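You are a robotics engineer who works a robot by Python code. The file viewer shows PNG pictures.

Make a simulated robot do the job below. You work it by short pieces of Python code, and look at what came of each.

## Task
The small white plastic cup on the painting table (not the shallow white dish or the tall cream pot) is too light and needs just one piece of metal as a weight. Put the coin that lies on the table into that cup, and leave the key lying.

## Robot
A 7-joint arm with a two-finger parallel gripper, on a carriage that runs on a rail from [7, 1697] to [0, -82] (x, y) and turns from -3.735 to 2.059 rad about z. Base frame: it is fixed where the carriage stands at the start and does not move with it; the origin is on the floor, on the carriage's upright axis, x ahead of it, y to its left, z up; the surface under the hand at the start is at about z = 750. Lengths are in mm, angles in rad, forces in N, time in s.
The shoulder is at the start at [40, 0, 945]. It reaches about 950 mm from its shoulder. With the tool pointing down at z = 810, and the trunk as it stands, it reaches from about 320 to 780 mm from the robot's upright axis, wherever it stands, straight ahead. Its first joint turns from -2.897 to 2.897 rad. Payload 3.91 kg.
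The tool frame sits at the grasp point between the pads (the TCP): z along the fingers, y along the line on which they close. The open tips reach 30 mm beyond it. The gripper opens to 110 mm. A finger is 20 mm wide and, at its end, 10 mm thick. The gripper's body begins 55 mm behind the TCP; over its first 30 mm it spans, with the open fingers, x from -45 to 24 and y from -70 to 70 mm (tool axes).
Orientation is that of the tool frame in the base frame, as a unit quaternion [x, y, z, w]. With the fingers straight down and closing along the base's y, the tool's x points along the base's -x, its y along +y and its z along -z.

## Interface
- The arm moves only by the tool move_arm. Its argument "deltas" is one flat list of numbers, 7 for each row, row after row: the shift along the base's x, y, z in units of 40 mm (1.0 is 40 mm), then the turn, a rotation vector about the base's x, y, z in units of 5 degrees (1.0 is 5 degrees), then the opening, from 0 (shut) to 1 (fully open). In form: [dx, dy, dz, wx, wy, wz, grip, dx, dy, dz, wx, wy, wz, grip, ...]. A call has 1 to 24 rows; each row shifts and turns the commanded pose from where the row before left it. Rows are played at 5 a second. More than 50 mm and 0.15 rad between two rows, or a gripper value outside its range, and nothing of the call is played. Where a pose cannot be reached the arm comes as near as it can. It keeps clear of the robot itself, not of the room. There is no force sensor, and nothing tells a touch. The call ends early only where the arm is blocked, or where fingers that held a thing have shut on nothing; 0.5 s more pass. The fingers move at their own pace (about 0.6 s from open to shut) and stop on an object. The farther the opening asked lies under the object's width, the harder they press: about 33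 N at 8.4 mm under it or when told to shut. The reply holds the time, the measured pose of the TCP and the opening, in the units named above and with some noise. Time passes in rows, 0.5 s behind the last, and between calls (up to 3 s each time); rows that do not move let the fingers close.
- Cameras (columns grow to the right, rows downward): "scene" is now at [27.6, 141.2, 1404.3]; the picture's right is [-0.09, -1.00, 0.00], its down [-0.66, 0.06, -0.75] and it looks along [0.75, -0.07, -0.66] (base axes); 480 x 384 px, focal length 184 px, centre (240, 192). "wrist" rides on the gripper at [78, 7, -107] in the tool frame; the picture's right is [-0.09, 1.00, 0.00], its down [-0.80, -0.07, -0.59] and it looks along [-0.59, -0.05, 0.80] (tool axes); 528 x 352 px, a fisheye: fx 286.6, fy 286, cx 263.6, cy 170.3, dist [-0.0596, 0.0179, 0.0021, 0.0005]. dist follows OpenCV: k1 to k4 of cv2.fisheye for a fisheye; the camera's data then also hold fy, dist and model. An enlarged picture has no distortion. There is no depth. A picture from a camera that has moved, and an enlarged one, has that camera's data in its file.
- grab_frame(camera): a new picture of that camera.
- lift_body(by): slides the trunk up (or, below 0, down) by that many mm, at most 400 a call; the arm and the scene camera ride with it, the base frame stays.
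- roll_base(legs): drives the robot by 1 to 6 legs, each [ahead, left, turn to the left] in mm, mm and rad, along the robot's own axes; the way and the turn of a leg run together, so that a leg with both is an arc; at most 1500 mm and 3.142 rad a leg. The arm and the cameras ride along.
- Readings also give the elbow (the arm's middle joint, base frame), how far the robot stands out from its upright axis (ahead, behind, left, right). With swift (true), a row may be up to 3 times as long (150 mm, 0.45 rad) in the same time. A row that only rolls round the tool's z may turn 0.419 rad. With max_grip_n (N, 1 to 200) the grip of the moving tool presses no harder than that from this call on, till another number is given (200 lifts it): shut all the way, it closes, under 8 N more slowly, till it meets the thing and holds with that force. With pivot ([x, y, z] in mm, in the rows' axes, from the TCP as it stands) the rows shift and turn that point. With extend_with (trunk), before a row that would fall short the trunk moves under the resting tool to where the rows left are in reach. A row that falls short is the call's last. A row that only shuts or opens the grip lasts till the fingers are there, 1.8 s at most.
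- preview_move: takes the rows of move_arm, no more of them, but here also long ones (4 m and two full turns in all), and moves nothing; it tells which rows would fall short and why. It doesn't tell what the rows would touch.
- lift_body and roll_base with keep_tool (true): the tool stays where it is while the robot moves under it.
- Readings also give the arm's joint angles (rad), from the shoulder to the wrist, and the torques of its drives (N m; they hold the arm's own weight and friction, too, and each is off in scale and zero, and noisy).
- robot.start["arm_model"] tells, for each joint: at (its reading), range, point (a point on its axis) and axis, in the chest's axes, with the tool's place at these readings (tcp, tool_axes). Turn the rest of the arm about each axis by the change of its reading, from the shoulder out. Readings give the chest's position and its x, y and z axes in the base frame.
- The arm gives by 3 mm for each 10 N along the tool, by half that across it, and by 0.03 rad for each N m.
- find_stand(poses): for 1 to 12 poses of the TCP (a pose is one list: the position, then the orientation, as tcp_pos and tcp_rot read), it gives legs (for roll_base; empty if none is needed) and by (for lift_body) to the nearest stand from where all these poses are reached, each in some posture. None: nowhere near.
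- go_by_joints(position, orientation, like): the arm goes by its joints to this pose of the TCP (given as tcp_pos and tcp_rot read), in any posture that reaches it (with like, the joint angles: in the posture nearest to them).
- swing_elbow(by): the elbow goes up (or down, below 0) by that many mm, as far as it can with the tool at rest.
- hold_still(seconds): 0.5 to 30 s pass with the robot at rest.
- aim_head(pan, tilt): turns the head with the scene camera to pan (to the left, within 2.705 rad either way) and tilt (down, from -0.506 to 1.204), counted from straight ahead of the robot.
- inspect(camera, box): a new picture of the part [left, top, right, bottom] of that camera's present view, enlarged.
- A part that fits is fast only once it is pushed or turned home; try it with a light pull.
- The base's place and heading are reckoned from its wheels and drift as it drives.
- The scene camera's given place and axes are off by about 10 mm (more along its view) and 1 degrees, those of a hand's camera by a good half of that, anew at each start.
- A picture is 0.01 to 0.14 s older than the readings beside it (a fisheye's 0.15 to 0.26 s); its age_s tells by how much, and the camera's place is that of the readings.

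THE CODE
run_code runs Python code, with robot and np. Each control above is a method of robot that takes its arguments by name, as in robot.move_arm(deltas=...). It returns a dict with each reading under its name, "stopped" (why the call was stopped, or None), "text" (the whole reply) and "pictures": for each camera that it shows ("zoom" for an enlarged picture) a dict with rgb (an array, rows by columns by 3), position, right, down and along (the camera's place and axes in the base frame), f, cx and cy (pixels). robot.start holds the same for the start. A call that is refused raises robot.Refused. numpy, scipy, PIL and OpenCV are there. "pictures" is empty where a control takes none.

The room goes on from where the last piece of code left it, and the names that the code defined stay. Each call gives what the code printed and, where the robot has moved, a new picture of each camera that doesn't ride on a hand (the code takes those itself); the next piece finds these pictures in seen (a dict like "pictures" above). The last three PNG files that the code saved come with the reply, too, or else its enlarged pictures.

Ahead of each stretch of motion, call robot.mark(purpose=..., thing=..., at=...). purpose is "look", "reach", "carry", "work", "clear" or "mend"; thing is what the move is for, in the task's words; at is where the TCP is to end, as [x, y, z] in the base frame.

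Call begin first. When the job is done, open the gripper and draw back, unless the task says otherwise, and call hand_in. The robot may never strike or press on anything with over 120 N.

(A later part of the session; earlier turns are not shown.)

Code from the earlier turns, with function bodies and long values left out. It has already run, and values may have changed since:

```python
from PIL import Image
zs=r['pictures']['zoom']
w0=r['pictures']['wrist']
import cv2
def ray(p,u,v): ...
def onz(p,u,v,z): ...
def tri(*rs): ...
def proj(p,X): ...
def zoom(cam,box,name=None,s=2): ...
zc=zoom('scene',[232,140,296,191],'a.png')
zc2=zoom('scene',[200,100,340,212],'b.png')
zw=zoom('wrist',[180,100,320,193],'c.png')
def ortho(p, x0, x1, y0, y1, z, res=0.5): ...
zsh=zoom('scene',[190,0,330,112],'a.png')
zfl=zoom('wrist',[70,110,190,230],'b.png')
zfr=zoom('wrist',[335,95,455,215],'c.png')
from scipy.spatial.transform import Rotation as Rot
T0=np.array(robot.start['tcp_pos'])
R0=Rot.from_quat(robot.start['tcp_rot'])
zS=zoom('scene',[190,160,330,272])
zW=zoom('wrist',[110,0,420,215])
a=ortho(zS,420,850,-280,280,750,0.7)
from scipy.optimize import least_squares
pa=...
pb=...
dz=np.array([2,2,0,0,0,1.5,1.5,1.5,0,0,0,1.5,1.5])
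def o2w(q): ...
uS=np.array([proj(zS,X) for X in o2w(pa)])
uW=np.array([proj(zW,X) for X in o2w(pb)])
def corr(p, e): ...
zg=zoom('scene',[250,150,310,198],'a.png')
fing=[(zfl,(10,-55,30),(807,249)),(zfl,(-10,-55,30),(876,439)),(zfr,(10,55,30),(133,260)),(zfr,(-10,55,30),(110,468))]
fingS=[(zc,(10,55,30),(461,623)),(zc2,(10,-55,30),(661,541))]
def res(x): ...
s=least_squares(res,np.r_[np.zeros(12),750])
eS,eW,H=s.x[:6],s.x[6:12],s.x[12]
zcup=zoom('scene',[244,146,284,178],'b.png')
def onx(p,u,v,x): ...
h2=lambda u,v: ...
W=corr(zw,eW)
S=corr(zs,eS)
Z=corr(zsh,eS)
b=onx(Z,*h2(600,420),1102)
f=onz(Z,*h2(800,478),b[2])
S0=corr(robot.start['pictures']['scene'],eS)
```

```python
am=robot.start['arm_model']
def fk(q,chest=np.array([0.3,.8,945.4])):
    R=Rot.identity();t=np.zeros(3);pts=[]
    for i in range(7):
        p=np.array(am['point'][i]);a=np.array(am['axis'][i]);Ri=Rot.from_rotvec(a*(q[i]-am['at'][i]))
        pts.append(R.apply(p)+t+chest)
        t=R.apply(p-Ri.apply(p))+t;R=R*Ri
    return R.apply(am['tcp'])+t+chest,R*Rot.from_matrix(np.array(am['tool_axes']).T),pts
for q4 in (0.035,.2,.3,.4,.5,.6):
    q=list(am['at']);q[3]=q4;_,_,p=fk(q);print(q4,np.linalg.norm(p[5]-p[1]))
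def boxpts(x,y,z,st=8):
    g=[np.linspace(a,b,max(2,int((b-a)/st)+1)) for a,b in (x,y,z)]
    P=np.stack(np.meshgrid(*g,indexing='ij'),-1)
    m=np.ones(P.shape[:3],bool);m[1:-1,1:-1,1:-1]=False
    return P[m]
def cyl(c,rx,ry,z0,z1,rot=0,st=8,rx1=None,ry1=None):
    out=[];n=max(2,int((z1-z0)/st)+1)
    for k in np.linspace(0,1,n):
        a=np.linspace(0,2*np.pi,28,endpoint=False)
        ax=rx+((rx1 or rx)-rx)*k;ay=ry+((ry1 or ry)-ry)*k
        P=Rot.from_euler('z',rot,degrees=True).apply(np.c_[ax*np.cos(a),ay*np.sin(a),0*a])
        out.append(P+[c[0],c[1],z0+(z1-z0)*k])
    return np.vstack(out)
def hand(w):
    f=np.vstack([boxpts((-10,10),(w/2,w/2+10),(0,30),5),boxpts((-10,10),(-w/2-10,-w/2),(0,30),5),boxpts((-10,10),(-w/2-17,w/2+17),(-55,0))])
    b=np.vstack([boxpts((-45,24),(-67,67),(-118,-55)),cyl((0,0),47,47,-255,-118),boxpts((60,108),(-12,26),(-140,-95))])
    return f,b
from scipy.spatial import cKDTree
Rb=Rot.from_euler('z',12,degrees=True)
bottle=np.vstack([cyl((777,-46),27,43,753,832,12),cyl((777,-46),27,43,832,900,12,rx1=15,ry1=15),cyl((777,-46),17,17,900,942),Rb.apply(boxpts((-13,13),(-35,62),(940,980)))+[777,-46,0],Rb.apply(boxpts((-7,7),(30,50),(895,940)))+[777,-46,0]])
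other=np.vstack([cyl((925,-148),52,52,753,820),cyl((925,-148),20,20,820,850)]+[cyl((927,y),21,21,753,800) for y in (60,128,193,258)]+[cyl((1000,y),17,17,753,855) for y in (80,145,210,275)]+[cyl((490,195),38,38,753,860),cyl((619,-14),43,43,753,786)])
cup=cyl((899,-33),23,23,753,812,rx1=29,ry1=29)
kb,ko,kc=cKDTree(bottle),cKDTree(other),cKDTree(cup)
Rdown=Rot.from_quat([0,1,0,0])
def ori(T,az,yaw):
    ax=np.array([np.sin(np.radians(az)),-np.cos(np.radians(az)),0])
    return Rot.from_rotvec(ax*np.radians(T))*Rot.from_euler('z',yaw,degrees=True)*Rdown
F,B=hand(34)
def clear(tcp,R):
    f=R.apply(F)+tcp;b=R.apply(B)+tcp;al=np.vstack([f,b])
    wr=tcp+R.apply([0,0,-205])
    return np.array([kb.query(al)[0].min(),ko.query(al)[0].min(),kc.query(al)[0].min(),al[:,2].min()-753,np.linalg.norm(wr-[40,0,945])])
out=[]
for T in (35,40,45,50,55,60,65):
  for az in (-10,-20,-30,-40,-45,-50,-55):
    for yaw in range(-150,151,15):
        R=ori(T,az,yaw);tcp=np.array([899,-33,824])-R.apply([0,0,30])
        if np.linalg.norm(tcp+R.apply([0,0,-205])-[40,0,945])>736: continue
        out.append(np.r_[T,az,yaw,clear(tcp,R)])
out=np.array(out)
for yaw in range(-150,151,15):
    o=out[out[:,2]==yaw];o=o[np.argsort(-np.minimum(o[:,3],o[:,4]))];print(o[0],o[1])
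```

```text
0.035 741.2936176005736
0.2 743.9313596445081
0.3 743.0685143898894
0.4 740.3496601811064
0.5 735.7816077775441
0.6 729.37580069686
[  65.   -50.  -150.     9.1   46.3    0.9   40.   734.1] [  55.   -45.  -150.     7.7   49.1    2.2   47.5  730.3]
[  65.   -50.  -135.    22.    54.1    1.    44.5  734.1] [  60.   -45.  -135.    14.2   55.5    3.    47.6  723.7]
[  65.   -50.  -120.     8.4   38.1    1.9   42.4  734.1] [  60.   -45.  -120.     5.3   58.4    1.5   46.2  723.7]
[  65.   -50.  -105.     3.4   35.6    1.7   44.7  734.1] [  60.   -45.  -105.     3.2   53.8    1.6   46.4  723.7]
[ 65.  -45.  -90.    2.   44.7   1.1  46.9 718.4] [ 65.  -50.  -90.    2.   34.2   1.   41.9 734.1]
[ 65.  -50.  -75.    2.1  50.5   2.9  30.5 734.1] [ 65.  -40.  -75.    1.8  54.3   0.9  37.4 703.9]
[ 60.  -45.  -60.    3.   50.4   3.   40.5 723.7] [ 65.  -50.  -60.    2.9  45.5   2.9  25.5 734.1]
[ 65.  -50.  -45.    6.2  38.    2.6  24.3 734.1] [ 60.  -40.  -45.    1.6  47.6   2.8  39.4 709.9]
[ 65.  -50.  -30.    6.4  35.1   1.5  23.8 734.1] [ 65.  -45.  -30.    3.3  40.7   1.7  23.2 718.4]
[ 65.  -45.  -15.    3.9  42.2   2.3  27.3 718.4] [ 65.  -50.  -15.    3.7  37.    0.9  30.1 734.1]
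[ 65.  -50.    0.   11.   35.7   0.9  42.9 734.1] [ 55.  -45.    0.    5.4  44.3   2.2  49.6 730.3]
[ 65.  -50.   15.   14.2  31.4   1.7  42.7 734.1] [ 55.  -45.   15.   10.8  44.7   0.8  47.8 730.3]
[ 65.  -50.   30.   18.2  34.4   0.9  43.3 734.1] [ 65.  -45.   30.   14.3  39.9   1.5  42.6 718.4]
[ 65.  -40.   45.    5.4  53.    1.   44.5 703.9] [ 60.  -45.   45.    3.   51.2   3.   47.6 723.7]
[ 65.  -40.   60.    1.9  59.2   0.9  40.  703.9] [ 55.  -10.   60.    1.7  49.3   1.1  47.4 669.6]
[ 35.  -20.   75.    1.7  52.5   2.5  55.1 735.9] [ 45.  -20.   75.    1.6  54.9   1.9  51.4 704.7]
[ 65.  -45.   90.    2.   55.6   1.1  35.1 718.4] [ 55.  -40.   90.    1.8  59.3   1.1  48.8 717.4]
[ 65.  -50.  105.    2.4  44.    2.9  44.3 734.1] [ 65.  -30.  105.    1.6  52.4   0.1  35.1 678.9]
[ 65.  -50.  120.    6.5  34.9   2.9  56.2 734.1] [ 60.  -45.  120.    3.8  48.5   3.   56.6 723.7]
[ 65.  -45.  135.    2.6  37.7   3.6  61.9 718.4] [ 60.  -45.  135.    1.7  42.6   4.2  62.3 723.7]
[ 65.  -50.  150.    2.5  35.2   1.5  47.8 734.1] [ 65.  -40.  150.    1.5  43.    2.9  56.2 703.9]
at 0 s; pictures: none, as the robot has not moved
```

```python
G=corr(zg,eS);W0=corr(w0,eW)
tool=lambda X:R0.inv().apply(X-T0)
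for a,b in (((311,128),(824,437)),((426,121),(675,457)),((705,105),(283,476)),((819,100),(170,471)),((256,170),(858,391)),((858,135),(160,434))):
    X,e=tri(ray(G,*h2(*a)),ray(W0,*h2(*b)));print(tool(X),np.array(e))
zh=zoom('scene',[250,108,320,164],'a.png')
Z=corr(zh,eS)
im=np.array(Image.open('a.png'))
def drawbox(im,Z,x,y,z,T,R,col):
    import itertools
    C=list(itertools.product(x,y,z))
    for i in range(8):
        for j in range(i):
            if sum(a!=b for a,b in zip(C[i],C[j]))==1:
                p=proj(Z,T+R.apply(C[i]))*2+.5;q=proj(Z,T+R.apply(C[j]))*2+.5
                cv2.line(im,tuple(int(v) for v in p),tuple(int(v) for v in q),col,1)
drawbox(im,Z,(-24,24),(-55,55),(-105,-75),T0,R0,(255,0,0))
drawbox(im,Z,(-45,24),(-70,70),(-85,-55),T0,R0,(0,255,0))
drawbox(im,Z,(68,100),(-6,20),(-130,-98),T0,R0,(255,255,0))
for zz,r in ((-110,35),(-135,35),(-170,40),(-205,45)):
    for a in np.linspace(0,6.28,60):
        p=proj(Z,T0+R0.apply([r*np.cos(a),r*np.sin(a),zz]))*2;cv2.circle(im,(int(p[0]),int(p[1])),1,(0,255,255),-1)
Image.fromarray(im).save('b.png')
zb=zoom('scene',[240,146,300,194],'c.png');im=np.array(Image.open('c.png'));Z=corr(zb,eS)
for P,col in((bottle,(255,0,0)),(cup,(0,255,0))):
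  for X in P:
    p=proj(Z,X)*2+.5;cv2.circle(im,(int(p[0]),int(p[1])),1,col,-1)
Image.fromarray(im).save('c.png')
```

```text
[ 24.1  45.5 -62.1] [0.2 0.2]
[ 24.   25.  -62.2] [0.3 0.3]
[ 26.5 -23.8 -64.1] [0.1 0.1]
[ 25.1 -45.  -62.9] [0.2 0.2]
[ 24.1  54.6 -54.4] [0.1 0.1]
[ 21.9 -55.3 -52.6] [0.7 0.7]
at 0 s; pictures: a.png, b.png, c.png
```

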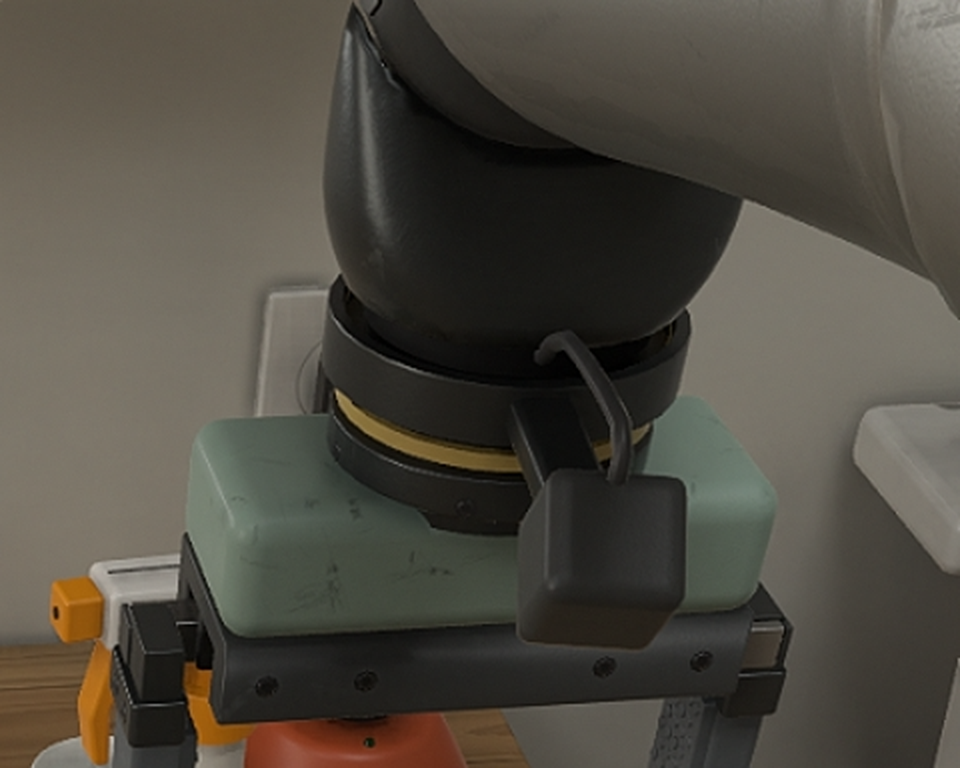

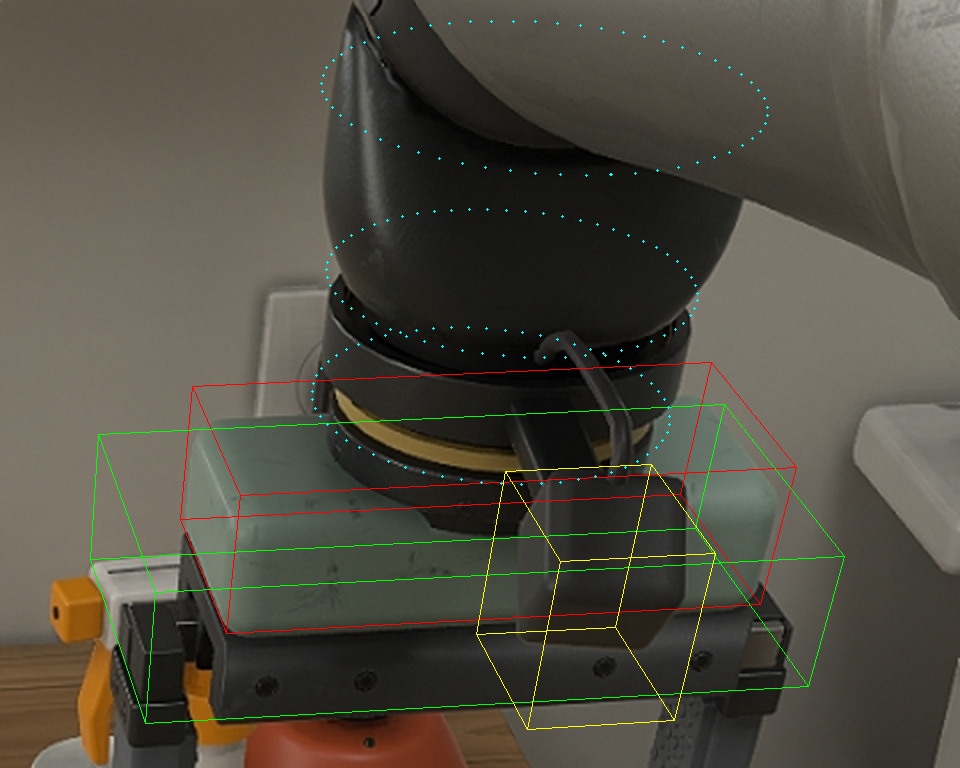

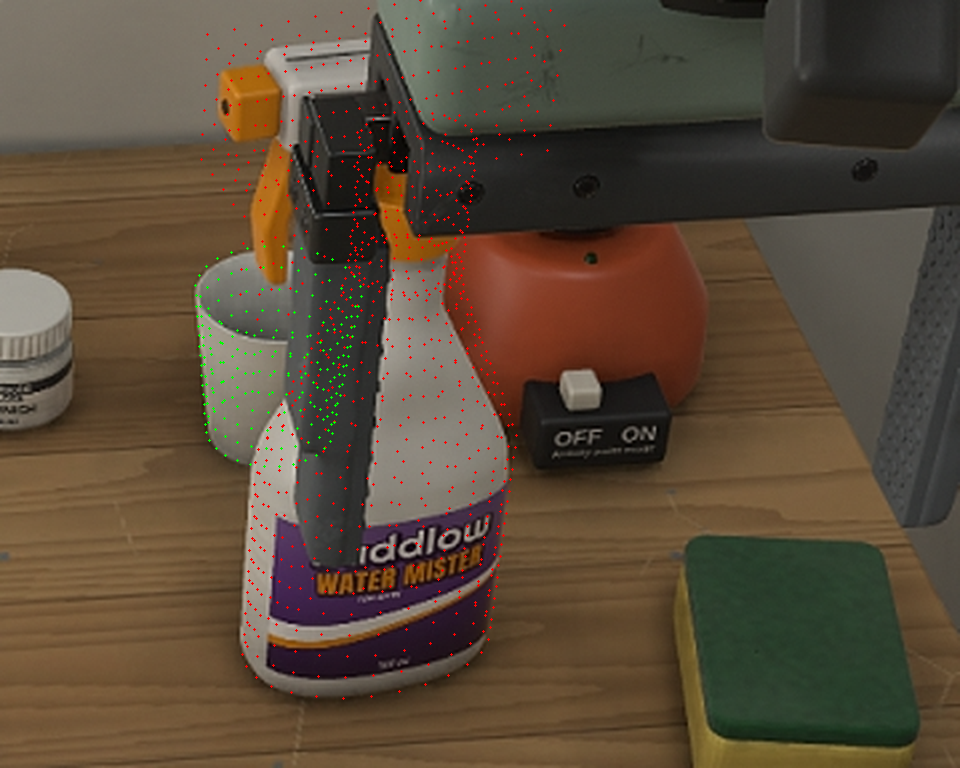

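```python
def hand(w):
    f=np.vstack([boxpts((-10,10),(w/2,w/2+10),(0,30),4),boxpts((-10,10),(-w/2-10,-w/2),(0,30),4),boxpts((-10,10),(-w/2-16,w/2+16),(-65,0))])
    b=np.vstack([boxpts((-24,24),(-55,55),(-102,-55)),boxpts((-46,-24),(-35,35),(-150,-70)),cyl((0,0),37,37,-150,-102),cyl((0,0),46,46,-250,-150),boxpts((66,104),(-8,22),(-137,-98)),boxpts((30,70),(-2,16),(-155,-120))])
    return f,b
F,B=hand(34)
bottle=np.vstack([cyl((775,-45),25,42,753,832,12),cyl((775,-45),25,42,832,895,12,rx1=14,ry1=14),cyl((775,-45),17,17,895,942),Rb.apply(boxpts((-12,12),(-35,58),(942,978)))+[775,-45,0],Rb.apply(boxpts((-7,7),(30,48),(895,942)))+[775,-45,0]])
kb=cKDTree(bottle)
for zt in (826,840):
  out=[]
  for T in (35,40,45,50,55,60,65,70,75,80):
    for az in range(-20,-58,-2):
      R=ori(T,az,0);d=np.linalg.norm(np.array([899,-33,zt])+R.apply([0,0,-235])-[40,0,945])
      if d>736 or d<722: continue
      for yaw in range(-180,180,15):
        R=ori(T,az,yaw);tcp=np.array([899,-33,zt])-R.apply([0,0,30])
        out.append(np.r_[T,az,yaw,clear(tcp,R)])
  out=np.array(out);print(zt)
  for yaw in range(-180,180,15):
    o=out[out[:,2]==yaw];o=o[np.argsort(-np.minimum(o[:,3],o[:,4]))];print(o[0],o[o[:,0]<=55][0])
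```

```text
826
[  75.   -50.  -180.    21.2   32.8    0.7   39.4  729.2] [  55.   -46.  -180.     9.2   46.1    2.3   51.4  733.1]
[  75.   -50.  -165.    25.8   33.9    1.7   37.1  729.2] [  55.   -46.  -165.    10.    46.1    2.2   49.7  733.1]
[  80.   -50.  -150.    29.5   41.     1.2   30.3  729. ] [  55.   -44.  -150.     5.    50.6    1.8   49.5  727.7]
[  65.   -50.  -135.    28.1   54.6    2.4   47.8  734. ] [  55.   -46.  -135.    11.2   55.4    1.5   50.7  733.1]
[  65.   -50.  -120.    25.1   46.     1.5   46.9  734. ] [  55.   -46.  -120.    15.2   58.2    1.8   49.5  733.1]
[  70.   -50.  -105.    22.5   33.9    0.4   46.8  730.9] [  55.   -46.  -105.     9.3   60.8    2.1   49.8  733.1]
[ 65.  -50.  -90.   18.3  41.    2.3  50.2 734. ] [ 55.  -46.  -90.   10.1  59.9   2.6  51.7 733.1]
[ 65.  -50.  -75.   20.1  54.9   2.7  38.6 734. ] [ 55.  -46.  -75.    4.7  56.4   2.4  55.1 733.1]
[ 70.  -50.  -60.   20.9  45.3   3.4  19.2 730.9] [ 55.  -46.  -60.   11.5  52.9   3.8  59.7 733.1]
[ 65.  -50.  -45.   19.   42.2   3.8  31.5 734. ] [ 55.  -46.  -45.   11.3  48.2   6.2  60.9 733.1]
[ 65.  -50.  -30.   19.9  40.8   2.3  31.7 734. ] [ 50.  -44.  -30.    8.3  48.6   4.3  60.6 736. ]
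[ 70.  -50.  -15.   22.   40.3   1.1  24.9 730.9] [ 55.  -46.  -15.   12.4  46.8   2.4  54.6 733.1]
[ 80.  -50.    0.   27.4  27.7   2.   12.8 729. ] [ 55.  -46.    0.   19.7  46.1   2.3  51.4 733.1]
[ 65.  -50.   15.   26.   42.1   0.3  47.  734. ] [ 55.  -46.   15.   17.1  46.1   2.2  49.7 733.1]
[ 70.  -50.   30.   23.7  44.7   0.8  46.4 730.9] [ 55.  -46.   30.    4.4  50.1   1.8  49.6 733.1]
[ 75.  -50.   45.   21.4  47.1   0.8  40.1 729.2] [ 55.  -44.   45.    2.5  54.9   1.5  50.7 727.7]
[ 80.  -50.   60.    8.1  47.5   1.3  28.8 729. ] [ 50.  -42.   60.    1.7  56.1   0.9  51.2 731.2]
[ 75.  -50.   75.    3.7  52.6   2.1  38.2 729.2] [ 40.  -30.   75.    1.6  55.7   3.   54.6 732. ]
[ 80.  -50.   90.    3.2  44.7   0.9  33.5 729. ] [ 50.  -44.   90.    2.5  60.    3.3  52.8 736. ]
[ 80.  -50.  105.    9.7  41.1   1.3  34.7 729. ] [ 50.  -44.  105.    8.3  56.3   3.1  55.8 736. ]
[ 70.  -50.  120.   20.9  45.3   3.4  58.9 730.9] [ 50.  -44.  120.   11.6  52.2   4.2  59.9 736. ]
[ 65.  -50.  135.   19.   42.2   3.8  61.8 734. ] [ 55.  -46.  135.   11.3  48.2   6.2  64.4 733.1]
[ 65.  -50.  150.   19.9  40.8   2.3  56.1 734. ] [ 50.  -44.  150.    8.3  48.6   4.3  60.6 736. ]
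[ 70.  -50.  165.   22.   40.3   1.1  50.7 730.9] [ 55.  -46.  165.   12.4  46.8   2.4  54.6 733.1]
840
[  80.   -52.  -180.    26.    34.     5.9   44.5  734.7] [  55.   -46.  -180.     9.7   56.1   11.3   65.4  733.5]
[  80.   -52.  -165.    30.5   32.4    4.6   42.7  734.7] [  55.   -46.  -165.     6.3   54.6   11.2   63.7  733.5]
[  80.   -52.  -150.    28.3   39.5    4.6   44.8  734.7] [  55.   -46.  -150.     4.    56.9   10.9   63.6  733.5]
[  75.   -52.  -135.    30.5   53.6    6.5   53.4  735.2] [  55.   -46.  -135.    11.3   62.2   11.4   64.7  733.5]
[  75.   -52.  -120.    28.1   33.2    5.8   51.1  735.2] [  55.   -46.  -120.    12.4   64.7   10.8   63.5  733.5]
[  75.   -52.  -105.    24.5   30.     7.1   52.6  735.2] [  55.   -46.  -105.     9.6   64.3   11.3   63.8  733.5]
[ 75.  -52.  -90.   21.9  30.7   9.1  36.2 735.2] [ 55.  -46.  -90.    5.9  61.7  11.4  65.7 733.5]
[ 75.  -52.  -75.   23.5  49.7  11.6  24.6 735.2] [ 55.  -46.  -75.    4.3  58.7  12.   69.1 733.5]
[ 80.  -52.  -60.   24.3  42.2  15.2   6.7 734.7] [ 55.  -46.  -60.   11.6  56.9  15.2  73.7 733.5]
[ 75.  -52.  -45.   21.9  39.7  15.8  17.8 735.2] [ 55.  -46.  -45.   11.2  56.6  19.6  74.9 733.5]
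[ 75.  -52.  -30.   23.3  37.9  11.7  19.  735.2] [ 55.  -46.  -30.    8.3  55.4  14.6  73.  733.5]
[ 80.  -52.  -15.   26.5  35.6   7.7  14.4 734.7] [ 55.  -46.  -15.   11.9  54.9  11.8  68.6 733.5]
[ 80.  -52.    0.   26.   34.    5.9  29.1 734.7] [ 55.  -46.    0.   16.7  56.1  11.3  65.4 733.5]
[ 70.  -50.   15.   28.3  46.    7.7  59.7 730.3] [ 55.  -46.   15.    6.9  54.6  11.2  63.7 733.5]
[ 75.  -52.   30.   27.6  42.9   6.4  53.2 735.2] [ 55.  -46.   30.    3.   56.9  10.9  63.6 733.5]
[ 80.  -50.   45.   19.2  47.7   4.9  45.7 727.6] [ 55.  -42.   45.    2.8  61.9  11.4  64.5 722.9]
[ 80.  -52.   60.    6.8  49.9   4.4  42.7 734.7] [ 45.  -34.   60.    1.6  60.3  11.7  67.5 726.3]
[ 80.  -52.   75.    3.8  52.2   5.3  44.3 734.7] [ 40.  -22.   75.    1.7  60.9  11.9  69.  723.2]
[ 80.  -50.   90.    4.3  53.5   7.4  47.5 727.6] [ 55.  -42.   90.    2.2  61.   11.3  65.1 722.9]
[ 80.  -52.  105.    9.   45.4  11.1  49.2 734.7] [ 55.  -46.  105.    7.6  58.7  12.   69.1 733.5]
[ 80.  -52.  120.   24.3  42.2  15.2  54.7 734.7] [ 55.  -46.  120.   11.6  56.9  15.2  73.7 733.5]
[ 75.  -52.  135.   21.9  39.7  15.8  64.7 735.2] [ 55.  -46.  135.   11.2  56.6  19.6  78.4 733.5]
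[ 75.  -52.  150.   23.3  37.9  11.7  59.  735.2] [ 55.  -46.  150.    8.3  55.4  14.6  73.  733.5]
[ 80.  -52.  165.   25.7  35.6   7.7  47.4 734.7] [ 55.  -46.  165.   11.9  54.9  11.8  68.6 733.5]
at 0 s; pictures: none, as the robot has not moved
```

```python
cmdP=np.array([500.1,-24.2,1048.8]);cmdR=Rdown
def rows_from(poses,P=None,R=None):
    P=cmdP if P is None else P;R=cmdR if R is None else R
    d=[]
    for p,r,g in poses:
        d+=list((p-P)/40)+list(np.degrees((r*R.inv()).as_rotvec())/5)+[g];P,R=p,r
    return [float(x) for x in d]
def play(poses,**k):
    global cmdP,cmdR
    r=robot.move_arm(deltas=rows_from(poses),**k)
    cmdP,cmdR=np.array(poses[-1][0]),poses[-1][1]
    print(r['text']);print('cmd',cmdP,'stopped',r['stopped']);return r
ease=lambda n:[(1-np.cos(np.pi*(i+1)/n))/2 for i in range(n)]
Rc=ori(65,-50,-47);Pc=np.array([899,-33,828])-Rc.apply([0,0,30])
hov=np.array([675,-90,823.])
print(robot.preview_move(deltas=rows_from([(hov,Rdown,.4),(np.array([660,-60,880.]),Rdown,.2),(np.array([720,100,880.]),ori(30,-50,-25),.2),(Pc+[-40,90,20],Rc,.2),(Pc,Rc,.2)]))['text'])
poses=[(cmdP+(hov-cmdP)*s,Rdown,1-.6*min(1,(i+1)/6)) for i,s in enumerate(ease(11))]
print(np.min([clear(p,r) for p,r,g in poses],0))
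robot.mark(purpose='reach',thing='coin',at=[676,-90,783])
r1=play(poses)
g=robot.grab_frame(camera='wrist');print(g.keys());w1=g['pictures']['wrist']
Image.fromarray(w1['rgb']).resize((1056,704),Image.LANCZOS).save('a.png')
zw1=zoom('wrist',[180,30,340,190],'b.png')
zs1=zoom('scene',[232,140,312,204],'c.png')
```

```text
every row is in reach
[ 37.9  24.  170.9  40.  555.1]
time: 2.6
tcp_pos: [674.0, -90.5, 823.7]
tcp_rot: [0.0, 1.0, 0.0, -0.001]
gripper_width: 44.1
joint angles: [0.079, 0.84, -0.11, 1.246, 0.094, 1.065, -0.199]
joint torques: [0.3, -23.21, -0.96, -7.03, 0.05, 0.06, 0.03]
elbow: [344.3, -28.8, 1172.7]
joints allow a turn about the tool's z of: [3.665, -3.316]
trunk travel left (down, up): [-390.0, 200.0]
robot x, y, heading: [2.1, -2.6, 0.006]
stands out: [723.0, 209.0, 1908.0, 293.0]
chest position: [0.4, 0.8, 945.4]
chest axes: [[1.0, 0.0, -0.0001], [0.0, 1.0, 0.0], [0.0001, 0.0, 1.0]]
head pan, tilt: [-0.093, 0.721]
cmd [675. -90. 823.] stopped None
dict_keys(['stopped', 'text', 'taken', 'pictures'])
at 3 s; pictures: scene, a.png, b.png, c.png
```

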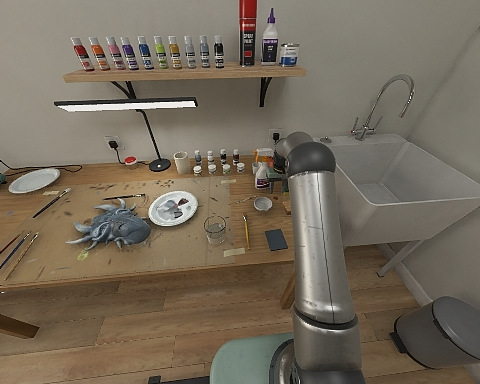

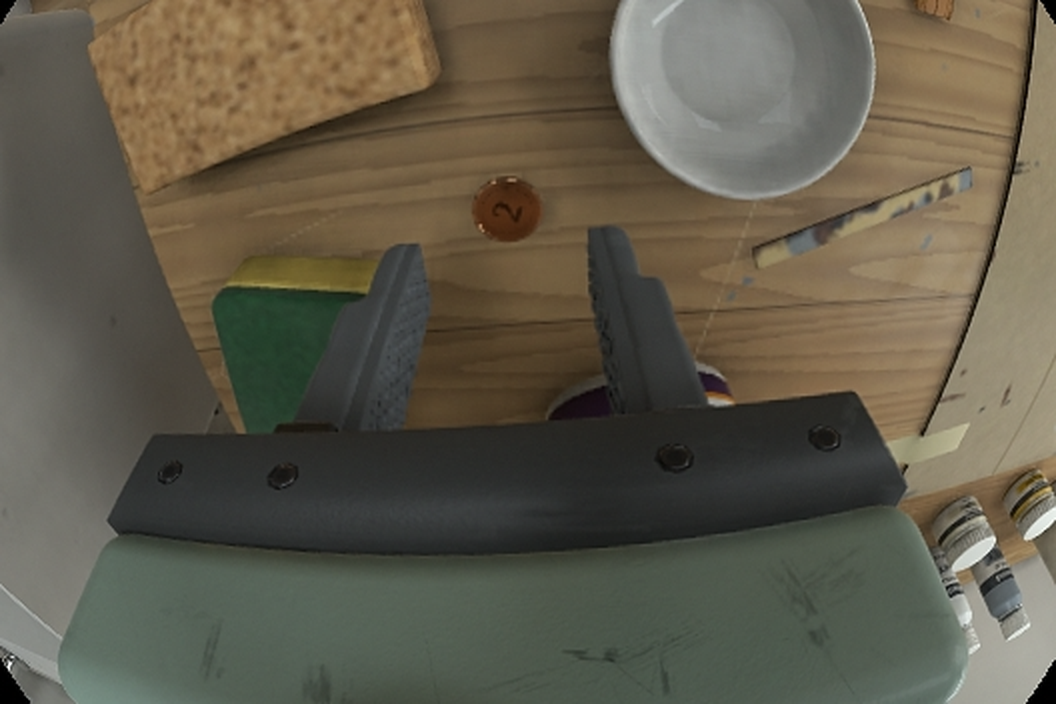

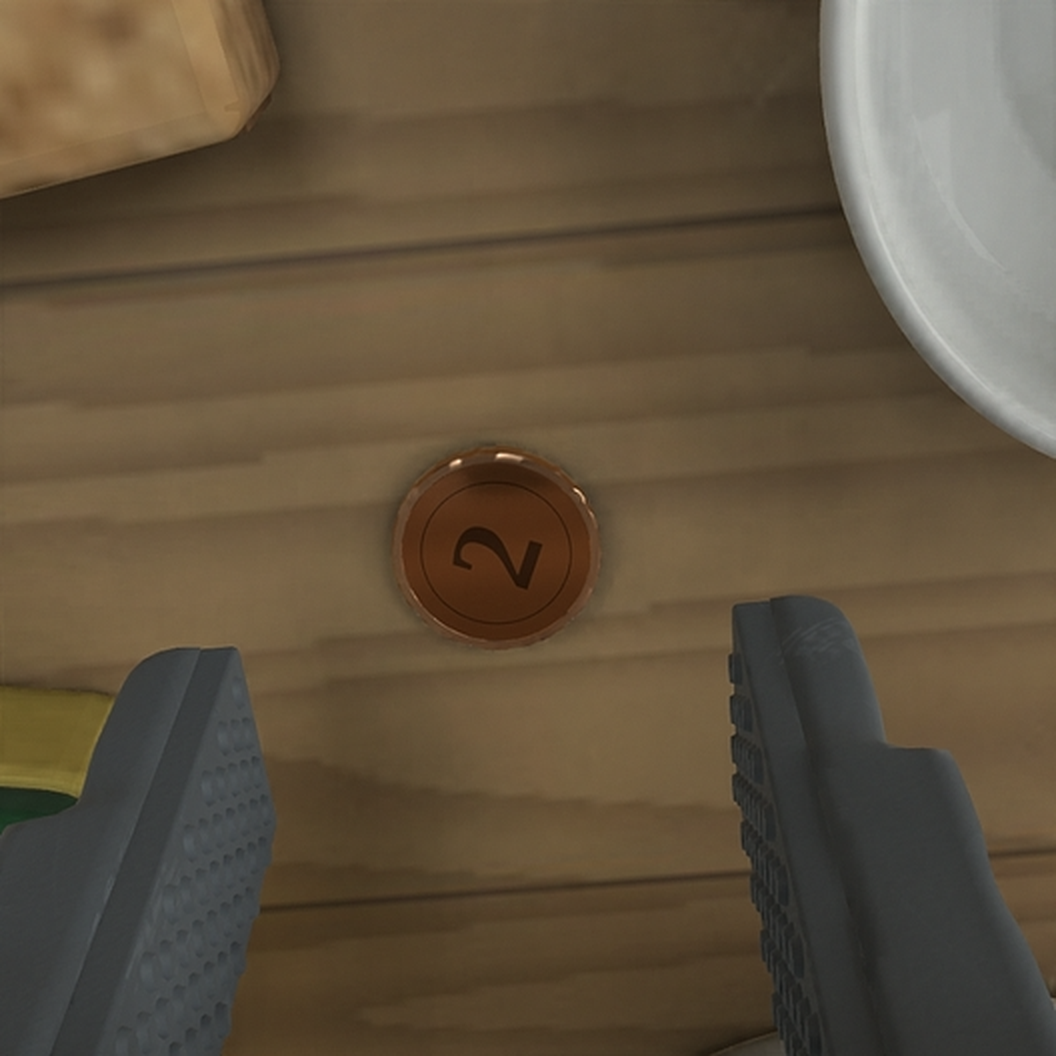

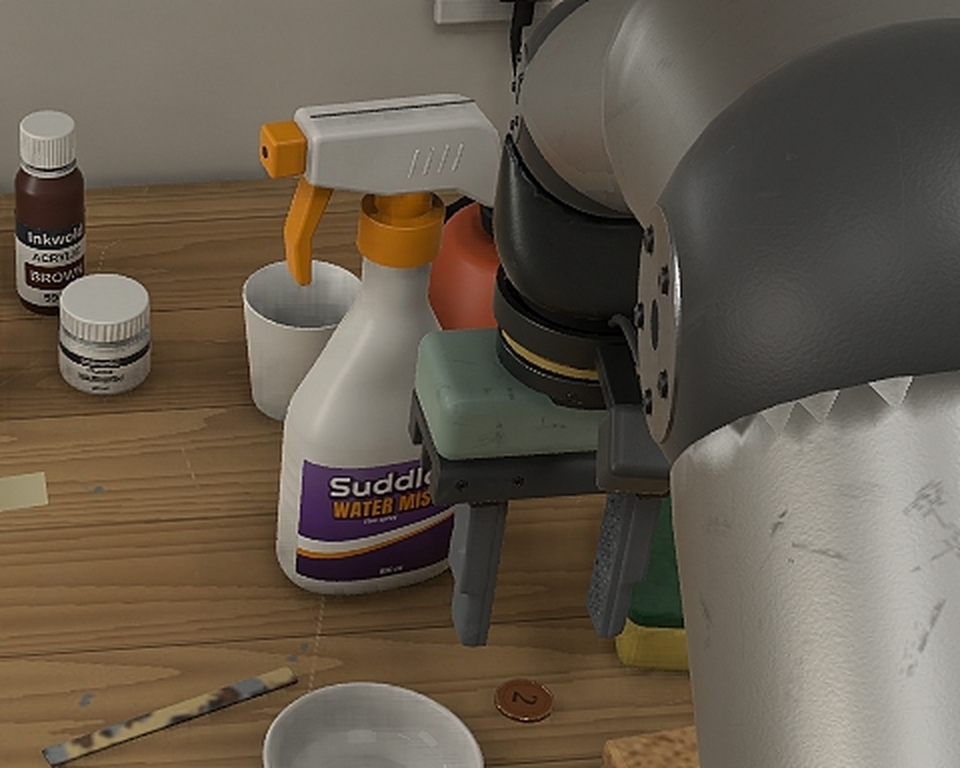

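```python
np.set_printoptions(precision=2,suppress=True)
zW1=zoom('wrist',[90,0,510,215])
ps=[zoom('wrist',[180,30,340,190]) for i in range(4)]
for p in [w1,zw1,zW1]+ps: print(p['position'],p['along']*1000,p['right']*1000)
box=(600,770,-220,130);rs=0.35
a=ortho(corr(zW,eW),*box,H,rs);b=ortho(corr(zW1,eW),*box,H,rs)
Image.fromarray(np.vstack([a,b])).save('a.png')
box2=(620,760,-170,40);rs2=0.2
a2=ortho(corr(zw,eW),*box2,H,rs2)
zR1=zoom('wrist',[300,60,500,200]);zL1=zoom('wrist',[100,40,300,180])
b2=ortho(corr(zR1,eW),*box2,H,rs2);b3=ortho(corr(zL1,eW),*box2,H,rs2);b2[:,520:]=b3[:,520:]
Image.fromarray(np.vstack([a2,b2])).save('b.png')
zs2=zoom('scene',[262,180,292,204],'c.png')
```

```text
[596.6 -83.3 931.4] [ 590.3  -52.1 -805.5] [ 88.3 996.    0.3]
[596.6 -83.3 931.4] [ 590.3  -52.1 -805.5] [ 88.3 996.    0.3]
[596.6 -83.3 931.4] [ 590.3  -52.1 -805.5] [ 88.3 996.    0.3]
[596.6 -83.3 931.4] [ 590.3  -52.1 -805.5] [ 88.3 996.    0.3]
[596.6 -83.3 931.4] [ 590.3  -52.1 -805.5] [ 88.3 996.    0.3]
[596.6 -83.3 931.4] [ 590.3  -52.1 -805.5] [ 88.3 996.    0.3]
[596.6 -83.3 931.4] [ 590.3  -52.1 -805.5] [ 88.3 996.    0.3]
at 3 s; pictures: a.png, b.png, c.png
```

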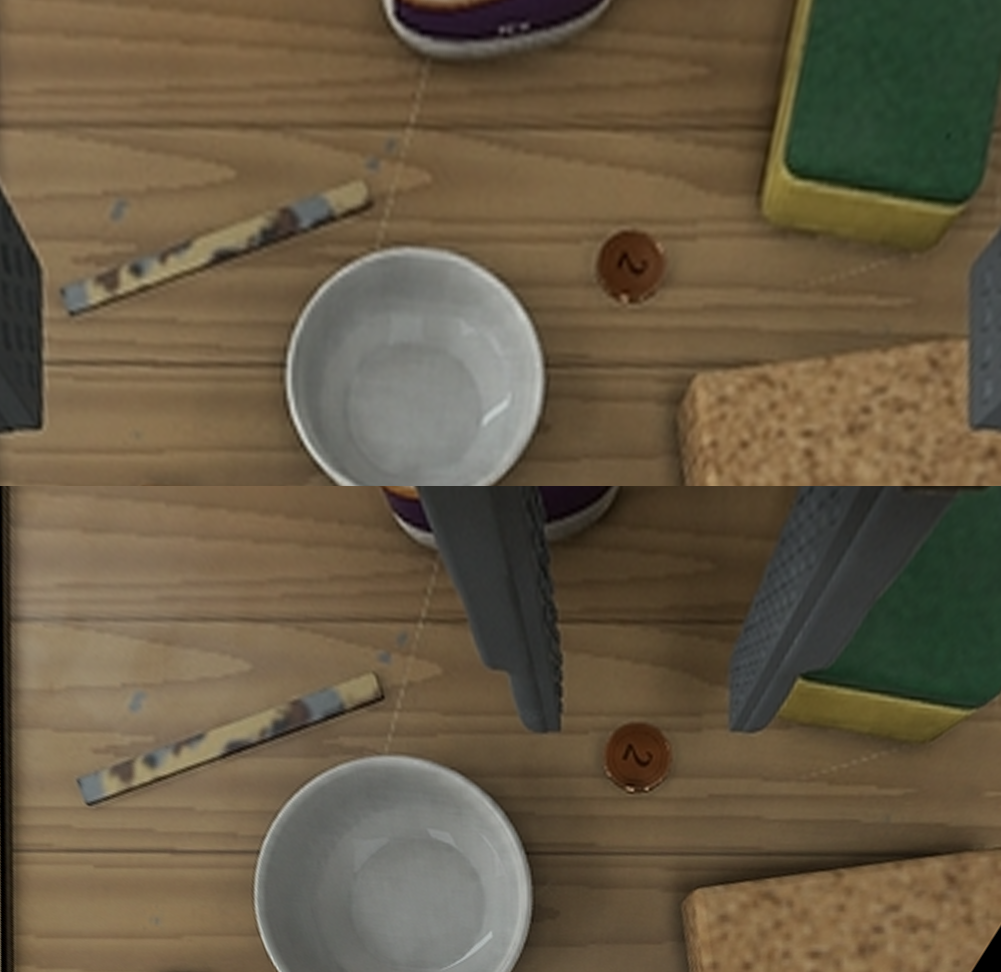

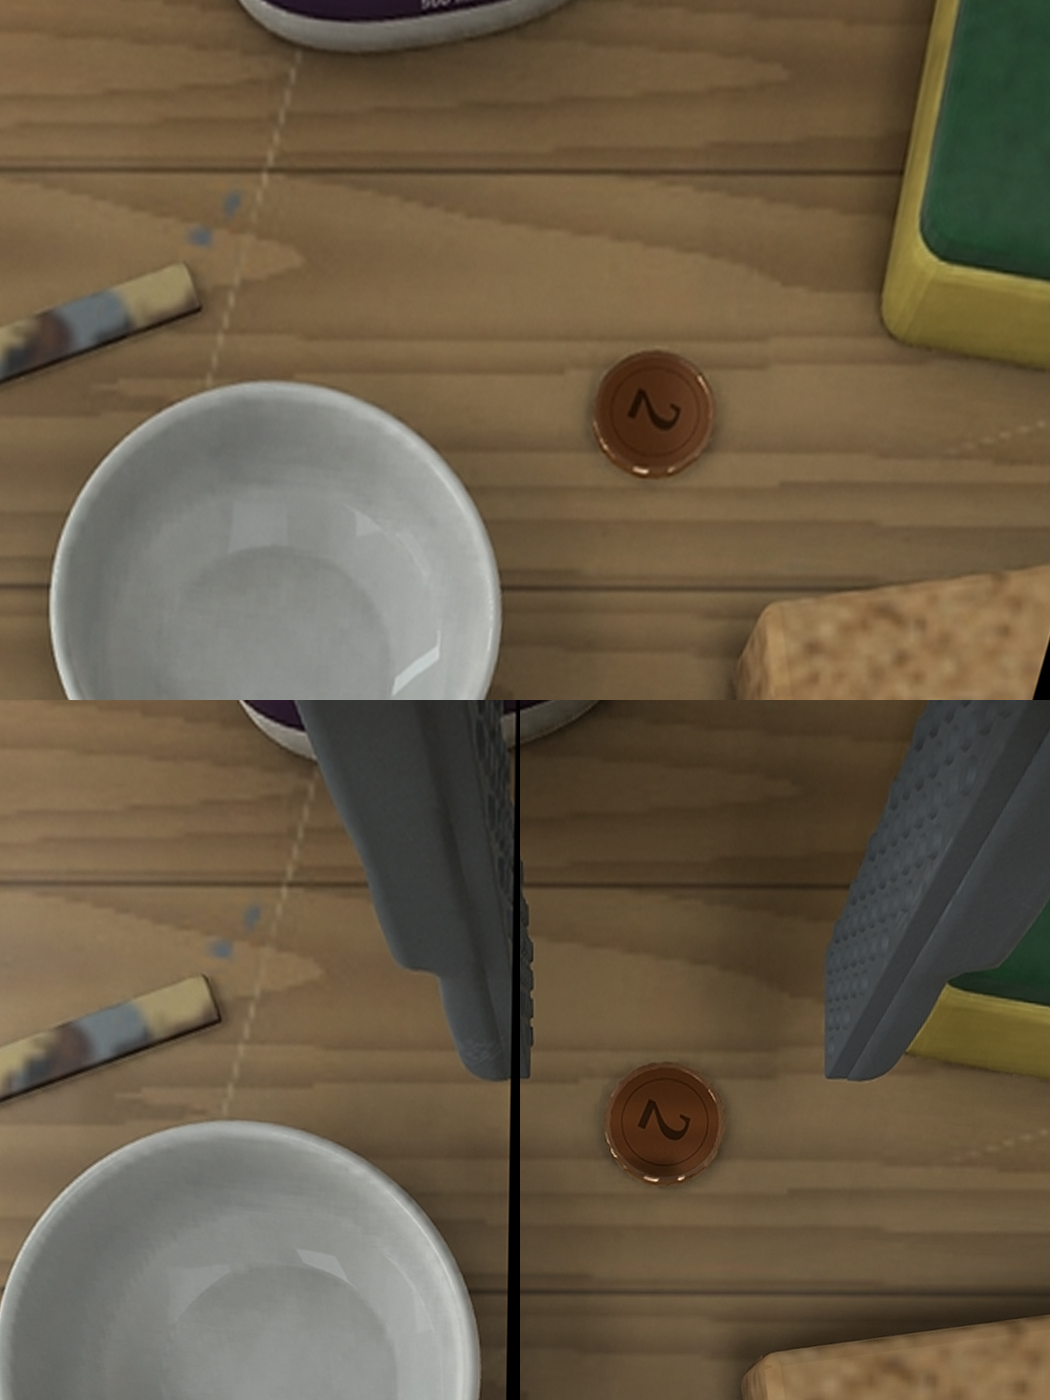

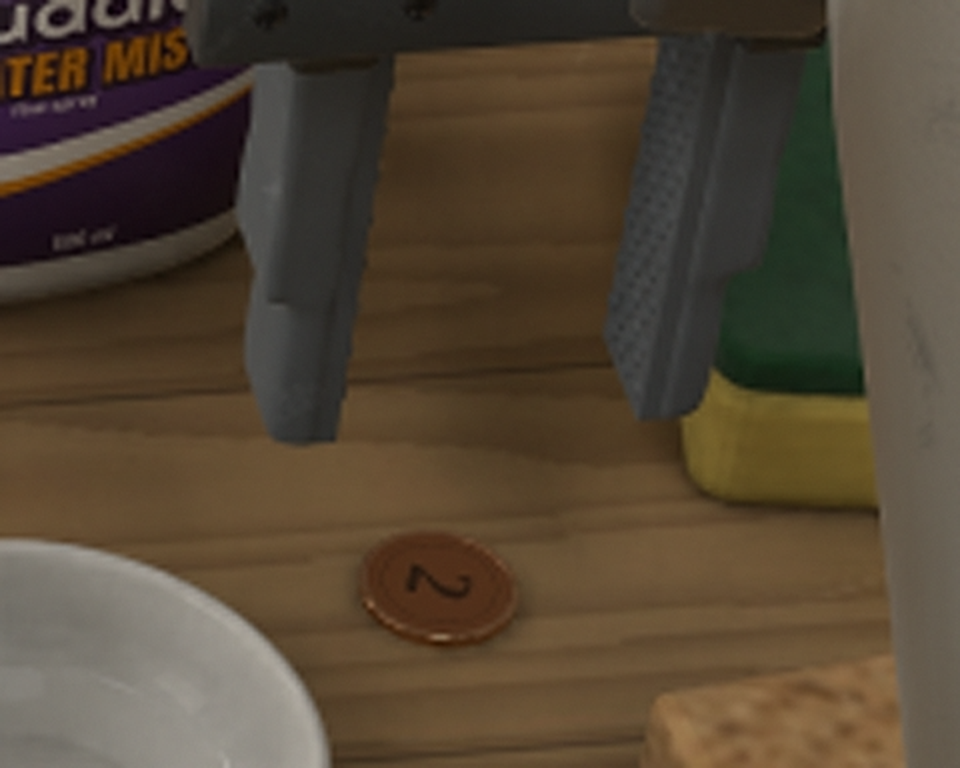

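```python
def hp(im):
    g=np.log(im.astype('f4').mean(2)+5);return cv2.GaussianBlur(g,(0,0),1.5)-cv2.GaussianBlur(g,(0,0),7)
A,Bm=hp(a),hp(b)
p0=np.array([(119,209),(137,435),(391,146),(374,164),(232,175),(631,264),(802,284)],'f4');p1=np.array([(138,215),(155,434),(402,152),(384,171),(250,180),(637,269),(806,289)],'f4')
Mx,_=cv2.estimateAffinePartial2D(p0,p1)
Bw=cv2.warpAffine(Bm,Mx,A.shape[::-1],flags=cv2.INTER_CUBIC|cv2.WARP_INVERSE_MAP)
m0=[];m1=[]
for (u,v,hw,hh) in [(119,209,22,22),(137,435,18,18),(388,150,28,22),(215,170,40,20),(410,100,30,25),(420,195,35,30),(845,285,45,22),(200,390,50,40),(630,360,40,35),(150,110,60,40)]:
    t=A[v-hh:v+hh+1,u-hw:u+hw+1];sr=Bw[v-hh-8:v+hh+9,u-hw-8:u+hw+9]
    c=cv2.matchTemplate(sr,t,cv2.TM_CCOEFF_NORMED);j,i=np.unravel_index(c.argmax(),c.shape)
    if 0<i<16 and 0<j<16:
        du=i-8+.5*(c[j,i-1]-c[j,i+1])/(c[j,i-1]-2*c[j,i]+c[j,i+1]);dv=j-8+.5*(c[j-1,i]-c[j+1,i])/(c[j-1,i]-2*c[j,i]+c[j+1,i])
        cu=-(c[j,i-1]-2*c[j,i]+c[j,i+1])
        print(u,v,round(du,1),round(dv,1),round(c.max(),2),round(cu,3))
        m0.append((u,v,.25 if cu>.012 else 1.5));m1.append(Mx@[u+du,v+dv,1])
ow=lambda q:np.array([770-q[1]*.35,130-q[0]*.35,H])
U0=[proj(corr(zW,eW),ow(q)) for q in m0];U1=[proj(corr(zW1,eW),ow(q)) for q in m1];SG=[q[2] for q in m0]
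# tool pose from the wrist picture's own data
M0=np.array([w0['right'],w0['down'],w0['along']]).T
camT=R0.inv().apply(w0['position']-T0);camR=R0.inv()*Rot.from_matrix(M0)
def toolpose(p):
    R=Rot.from_matrix(np.array([p['right'],p['down'],p['along']]).T)*camR.inv();return p['position']-R.apply(camT),R
print(camT,toolpose(w1)[0],toolpose(w1)[1].as_quat()*1000)
camT=(camT+Rot.from_quat(r1['tcp_rot']).inv().apply(w1['position']-r1['tcp_pos']))/2;print(camT)
Ta,Ra=toolpose(w0);T1,R1=toolpose(w1)
fW=[(zfl,1,-1,55,(807,249),0),(zfl,-1,-1,55,(876,439),0),(zfr,1,1,55,(133,260),0),(zfr,-1,1,55,(110,468),0),(zw1,1,-1,22,(238,646),1),(zw1,-1,-1,22,(277,828),1),(zw1,1,1,22,(732,603),1)]
fS=[(zc,1,1,55,(461,623),0),(zg,1,-1,55,(745,463),0),(zg,-1,-1,55,(714,408),0),(zs2,1,1,22,(335,441),1),(zs2,1,-1,22,(640,420),1),(zs2,-1,-1,22,(604,338),1)]
def res2(x):
    eS,eW,h,dp,wd,e1=x[:6],x[6:12],x[12],x[13],x[14],x[15:21]
    r=list(eS/[8,8,15,1,1,1])+list(eW/[5,5,8,.6,.6,.6])+[(h-750)/6,(dp-.3)/.4,(wd-10)/.5]+list(e1/[.5,.5,.5,.1,.1,.1])
    S=corr(zS,eS);W=corr(zW,eW+e1);W1=corr(zW1,eW)
    for s,w,d in zip(uS,uW,dz): r+=list((onz(S,*s,h+d)-onz(W,*w,h+d))[:2]/0.8)
    for p,q,sg in zip(U0,U1,SG): r+=list((onz(W,*p,h)-onz(W1,*q,h))[:2]/[.25,sg])
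    c1=onz(corr(zw1,eW),*h2(496,552),h+2)
    r+=list((onz(corr(zw,eW+e1),*h2(387.5,569),h+2)-c1)[:2]/.3)+list((onz(corr(zs2,eS),*h2(439,583),h+2)-c1)[:2]/.5)
    TT=[(Ta,Ra),(T1,R1)]
    for L,e in((fW,eW),(fS,eS)):
        for z,sx,sy,w,uv,k in L: r+=list((proj(corr(z,e),TT[k][0]+TT[k][1].apply([sx*wd,sy*(w+dp),30]))*2+.5-uv)/2.5)
    return np.array(r)
s=least_squares(res2,np.r_[eS,eW,H,.3,10,np.zeros(6)]);print(s.x,s.fun);print(np.sqrt(np.diag(np.linalg.inv(s.jac.T@s.jac))))
eS2,eW2,H2=s.x[:6],s.x[6:12],s.x[12]
W=corr(zw1,eW2)
coin=onz(W,*h2(496,552),H2+2);print('coin',coin,[onz(W,*h2(*uv),H2+2) for uv in((393,550),(601,548),(496,445),(498,649))])
```

```text
119 209 -0.8 0.9 0.95 0.048
137 435 0.9 -0.1 0.98 0.011
388 150 -1.3 0.5 0.94 0.031
215 170 -1.3 0.9 0.96 0.016
410 100 -1.9 0.9 0.94 0.037
420 195 -1.2 0.5 0.95 0.044
845 285 -0.6 -0.3 0.93 0.015
630 360 -0.1 -0.3 0.94 0.001
150 110 -1.8 1.1 0.95 0.002
[  78.01    8.3  -106.04] [674.13 -91.72 825.01] [   0.46 1000.     -0.23   -2.23]
[  77.81    7.75 -106.79]
[-13.12   5.55  14.03  -0.8    0.5    0.32   3.98   2.33  -2.37   0.12
   0.16   0.36 749.32   1.22   9.97  -0.41   0.36   0.25   0.02  -0.15
   0.01] [-1.64  0.69  0.94 -0.8   0.5   0.32  0.8   0.47 -0.3   0.2   0.26  0.6
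 -0.11  2.29 -0.05 -0.81  0.72  0.5   0.18 -1.54  0.12  0.2   0.74  0.4
 -0.61  1.29 -0.64  0.55 -0.43  0.65 -1.22  0.32  0.34  0.22  0.35  0.27
  0.28 -1.29  0.94  0.69  2.16  0.22 -0.65 -0.44  0.39  1.08 -0.25 -0.13
  0.42 -0.56  0.17 -0.06  0.17  0.1   0.16  0.66 -0.35  0.12  0.11 -0.01
 -0.26 -0.34  0.13  0.18 -0.02  1.12  0.69  0.57 -0.31  0.09 -0.38  0.79
  0.49 -0.65 -0.2  -0.65 -1.26 -0.63  0.19  0.02 -0.93  0.74  0.09 -0.14
 -1.28 -0.26  0.73 -0.37 -0.61  0.17 -0.12 -0.31 -0.13 -0.04 -2.3 ]
[1.14 1.03 1.66 0.07 0.07 0.09 0.37 0.48 0.51 0.17 0.12 0.09 0.51 0.14
 0.1  0.44 0.46 0.46 0.09 0.07 0.04]
coin [675.01 -92.2  751.32] [array([ 673.62, -104.24,  751.32]), array([675.68, -79.85, 751.32]), array([662.25, -90.76, 751.32]), array([687.53, -93.37, 751.32])]
at 3 s; pictures: none, as the robot has not moved
```

```python
print(T1, R1.apply([0,0,30])+T1)
tip=R1.apply([0,0,30])+T1
d=np.r_[(coin-tip)[:2],-44.8];print(d)
tgt=cmdP+d
robot.mark(purpose='reach',thing='coin',at=[float(v) for v in tgt])
r2=play([(cmdP+d*s,Rdown,.33) for s in (.14,.42,.72,.91,.98,1)])
zw2=zoom('wrist',[200,85,310,180],'a.png');T2,R2=toolpose(zw2);print(T2)
zs3=zoom('scene',[262,182,292,206],'b.png')
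print(proj(corr(zw2,eW2),T2+R2.apply([0,0,28]))*2+.5)
```

```text
[673.93 -91.17 824.26] [673.79 -91.18 794.26]
[  1.21  -1.02 -44.8 ]
time: 3.9
tcp_pos: [674.9, -90.8, 779.2]
tcp_rot: [0.0, 1.0, 0.0, -0.001]
gripper_width: 36.1
joint angles: [0.084, 0.902, -0.103, 1.255, 0.098, 0.991, -0.202]
joint torques: [1.68, -21.65, -1.2, -6.58, -0.1, -0.1, -0.08]
elbow: [360.6, -31.9, 1151.1]
joints allow a turn about the tool's z of: [3.665, -3.316]
trunk travel left (down, up): [-390.0, 200.0]
robot x, y, heading: [2.1, -2.6, 0.006]
stands out: [726.0, 209.0, 1908.0, 293.0]
chest position: [0.1, 0.9, 945.5]
chest axes: [[1.0, 0.0001, 0.0002], [-0.0001, 1.0, -0.0001], [-0.0002, 0.0001, 1.0]]
head pan, tilt: [-0.093, 0.721]
cmd [676.21 -91.02 778.2 ] stopped None
[675.87 -90.86 780.47]
[519.91 570.15]
at 4 s; pictures: scene, a.png, b.png
```

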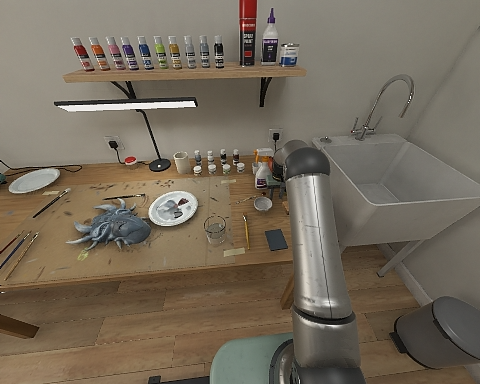

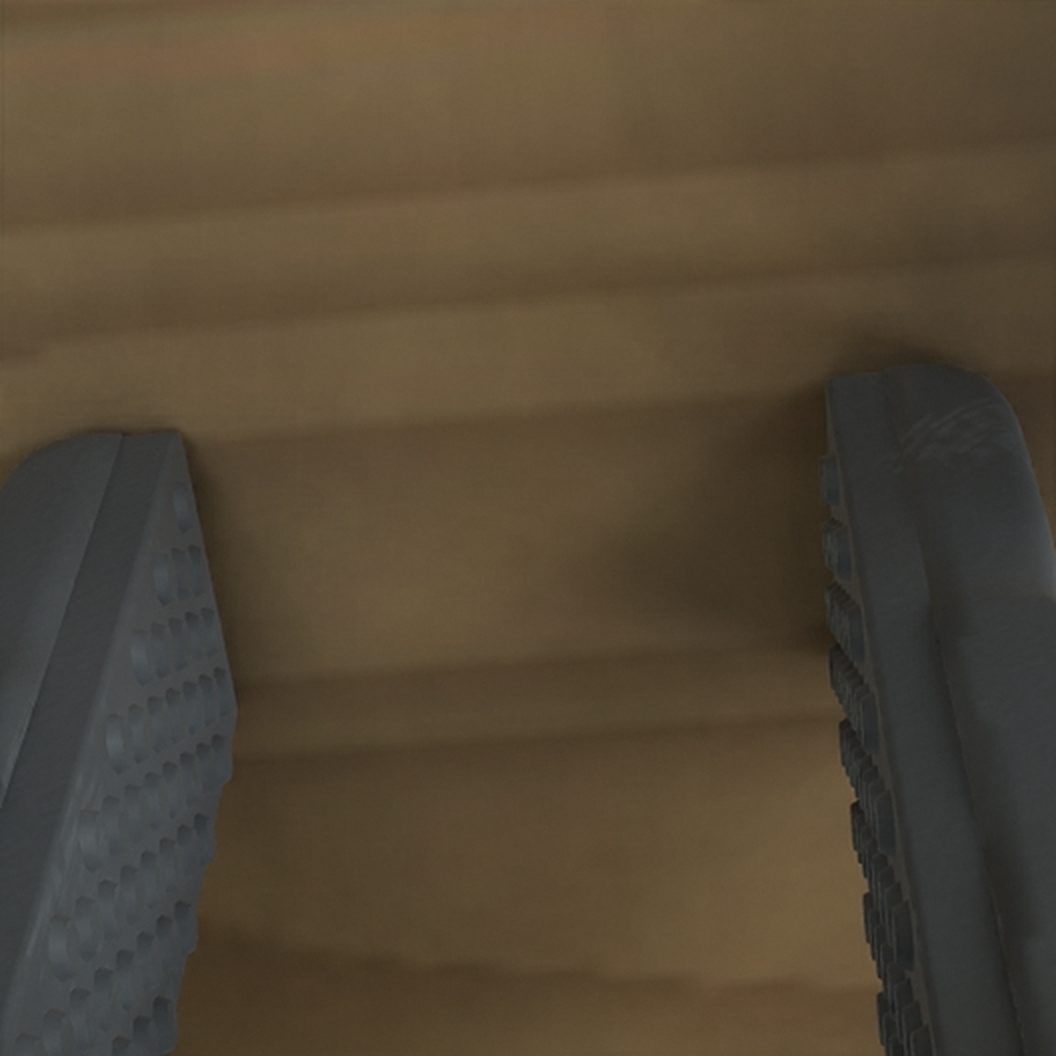

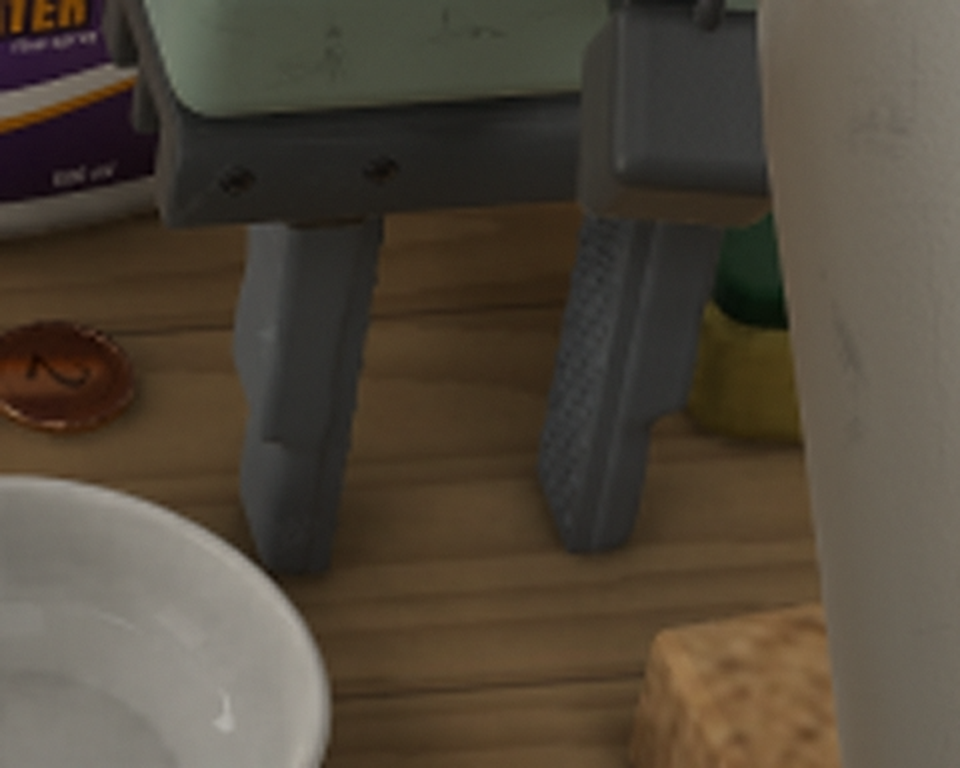

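```python
w2=robot.grab_frame(camera='wrist')['pictures']['wrist']
Image.fromarray(w2['rgb']).resize((1056,704),Image.LANCZOS).save('a.png')
zs4=zoom('scene',[232,150,312,214],'b.png')
zw3=zoom('wrist',[270,90,430,230],'c.png')
print(onz(corr(zs3,eS2),*h2(58,373),H2+2))
```

```text
[714.63 -39.92 751.32]
at 4 s; pictures: a.png, b.png, c.png
```

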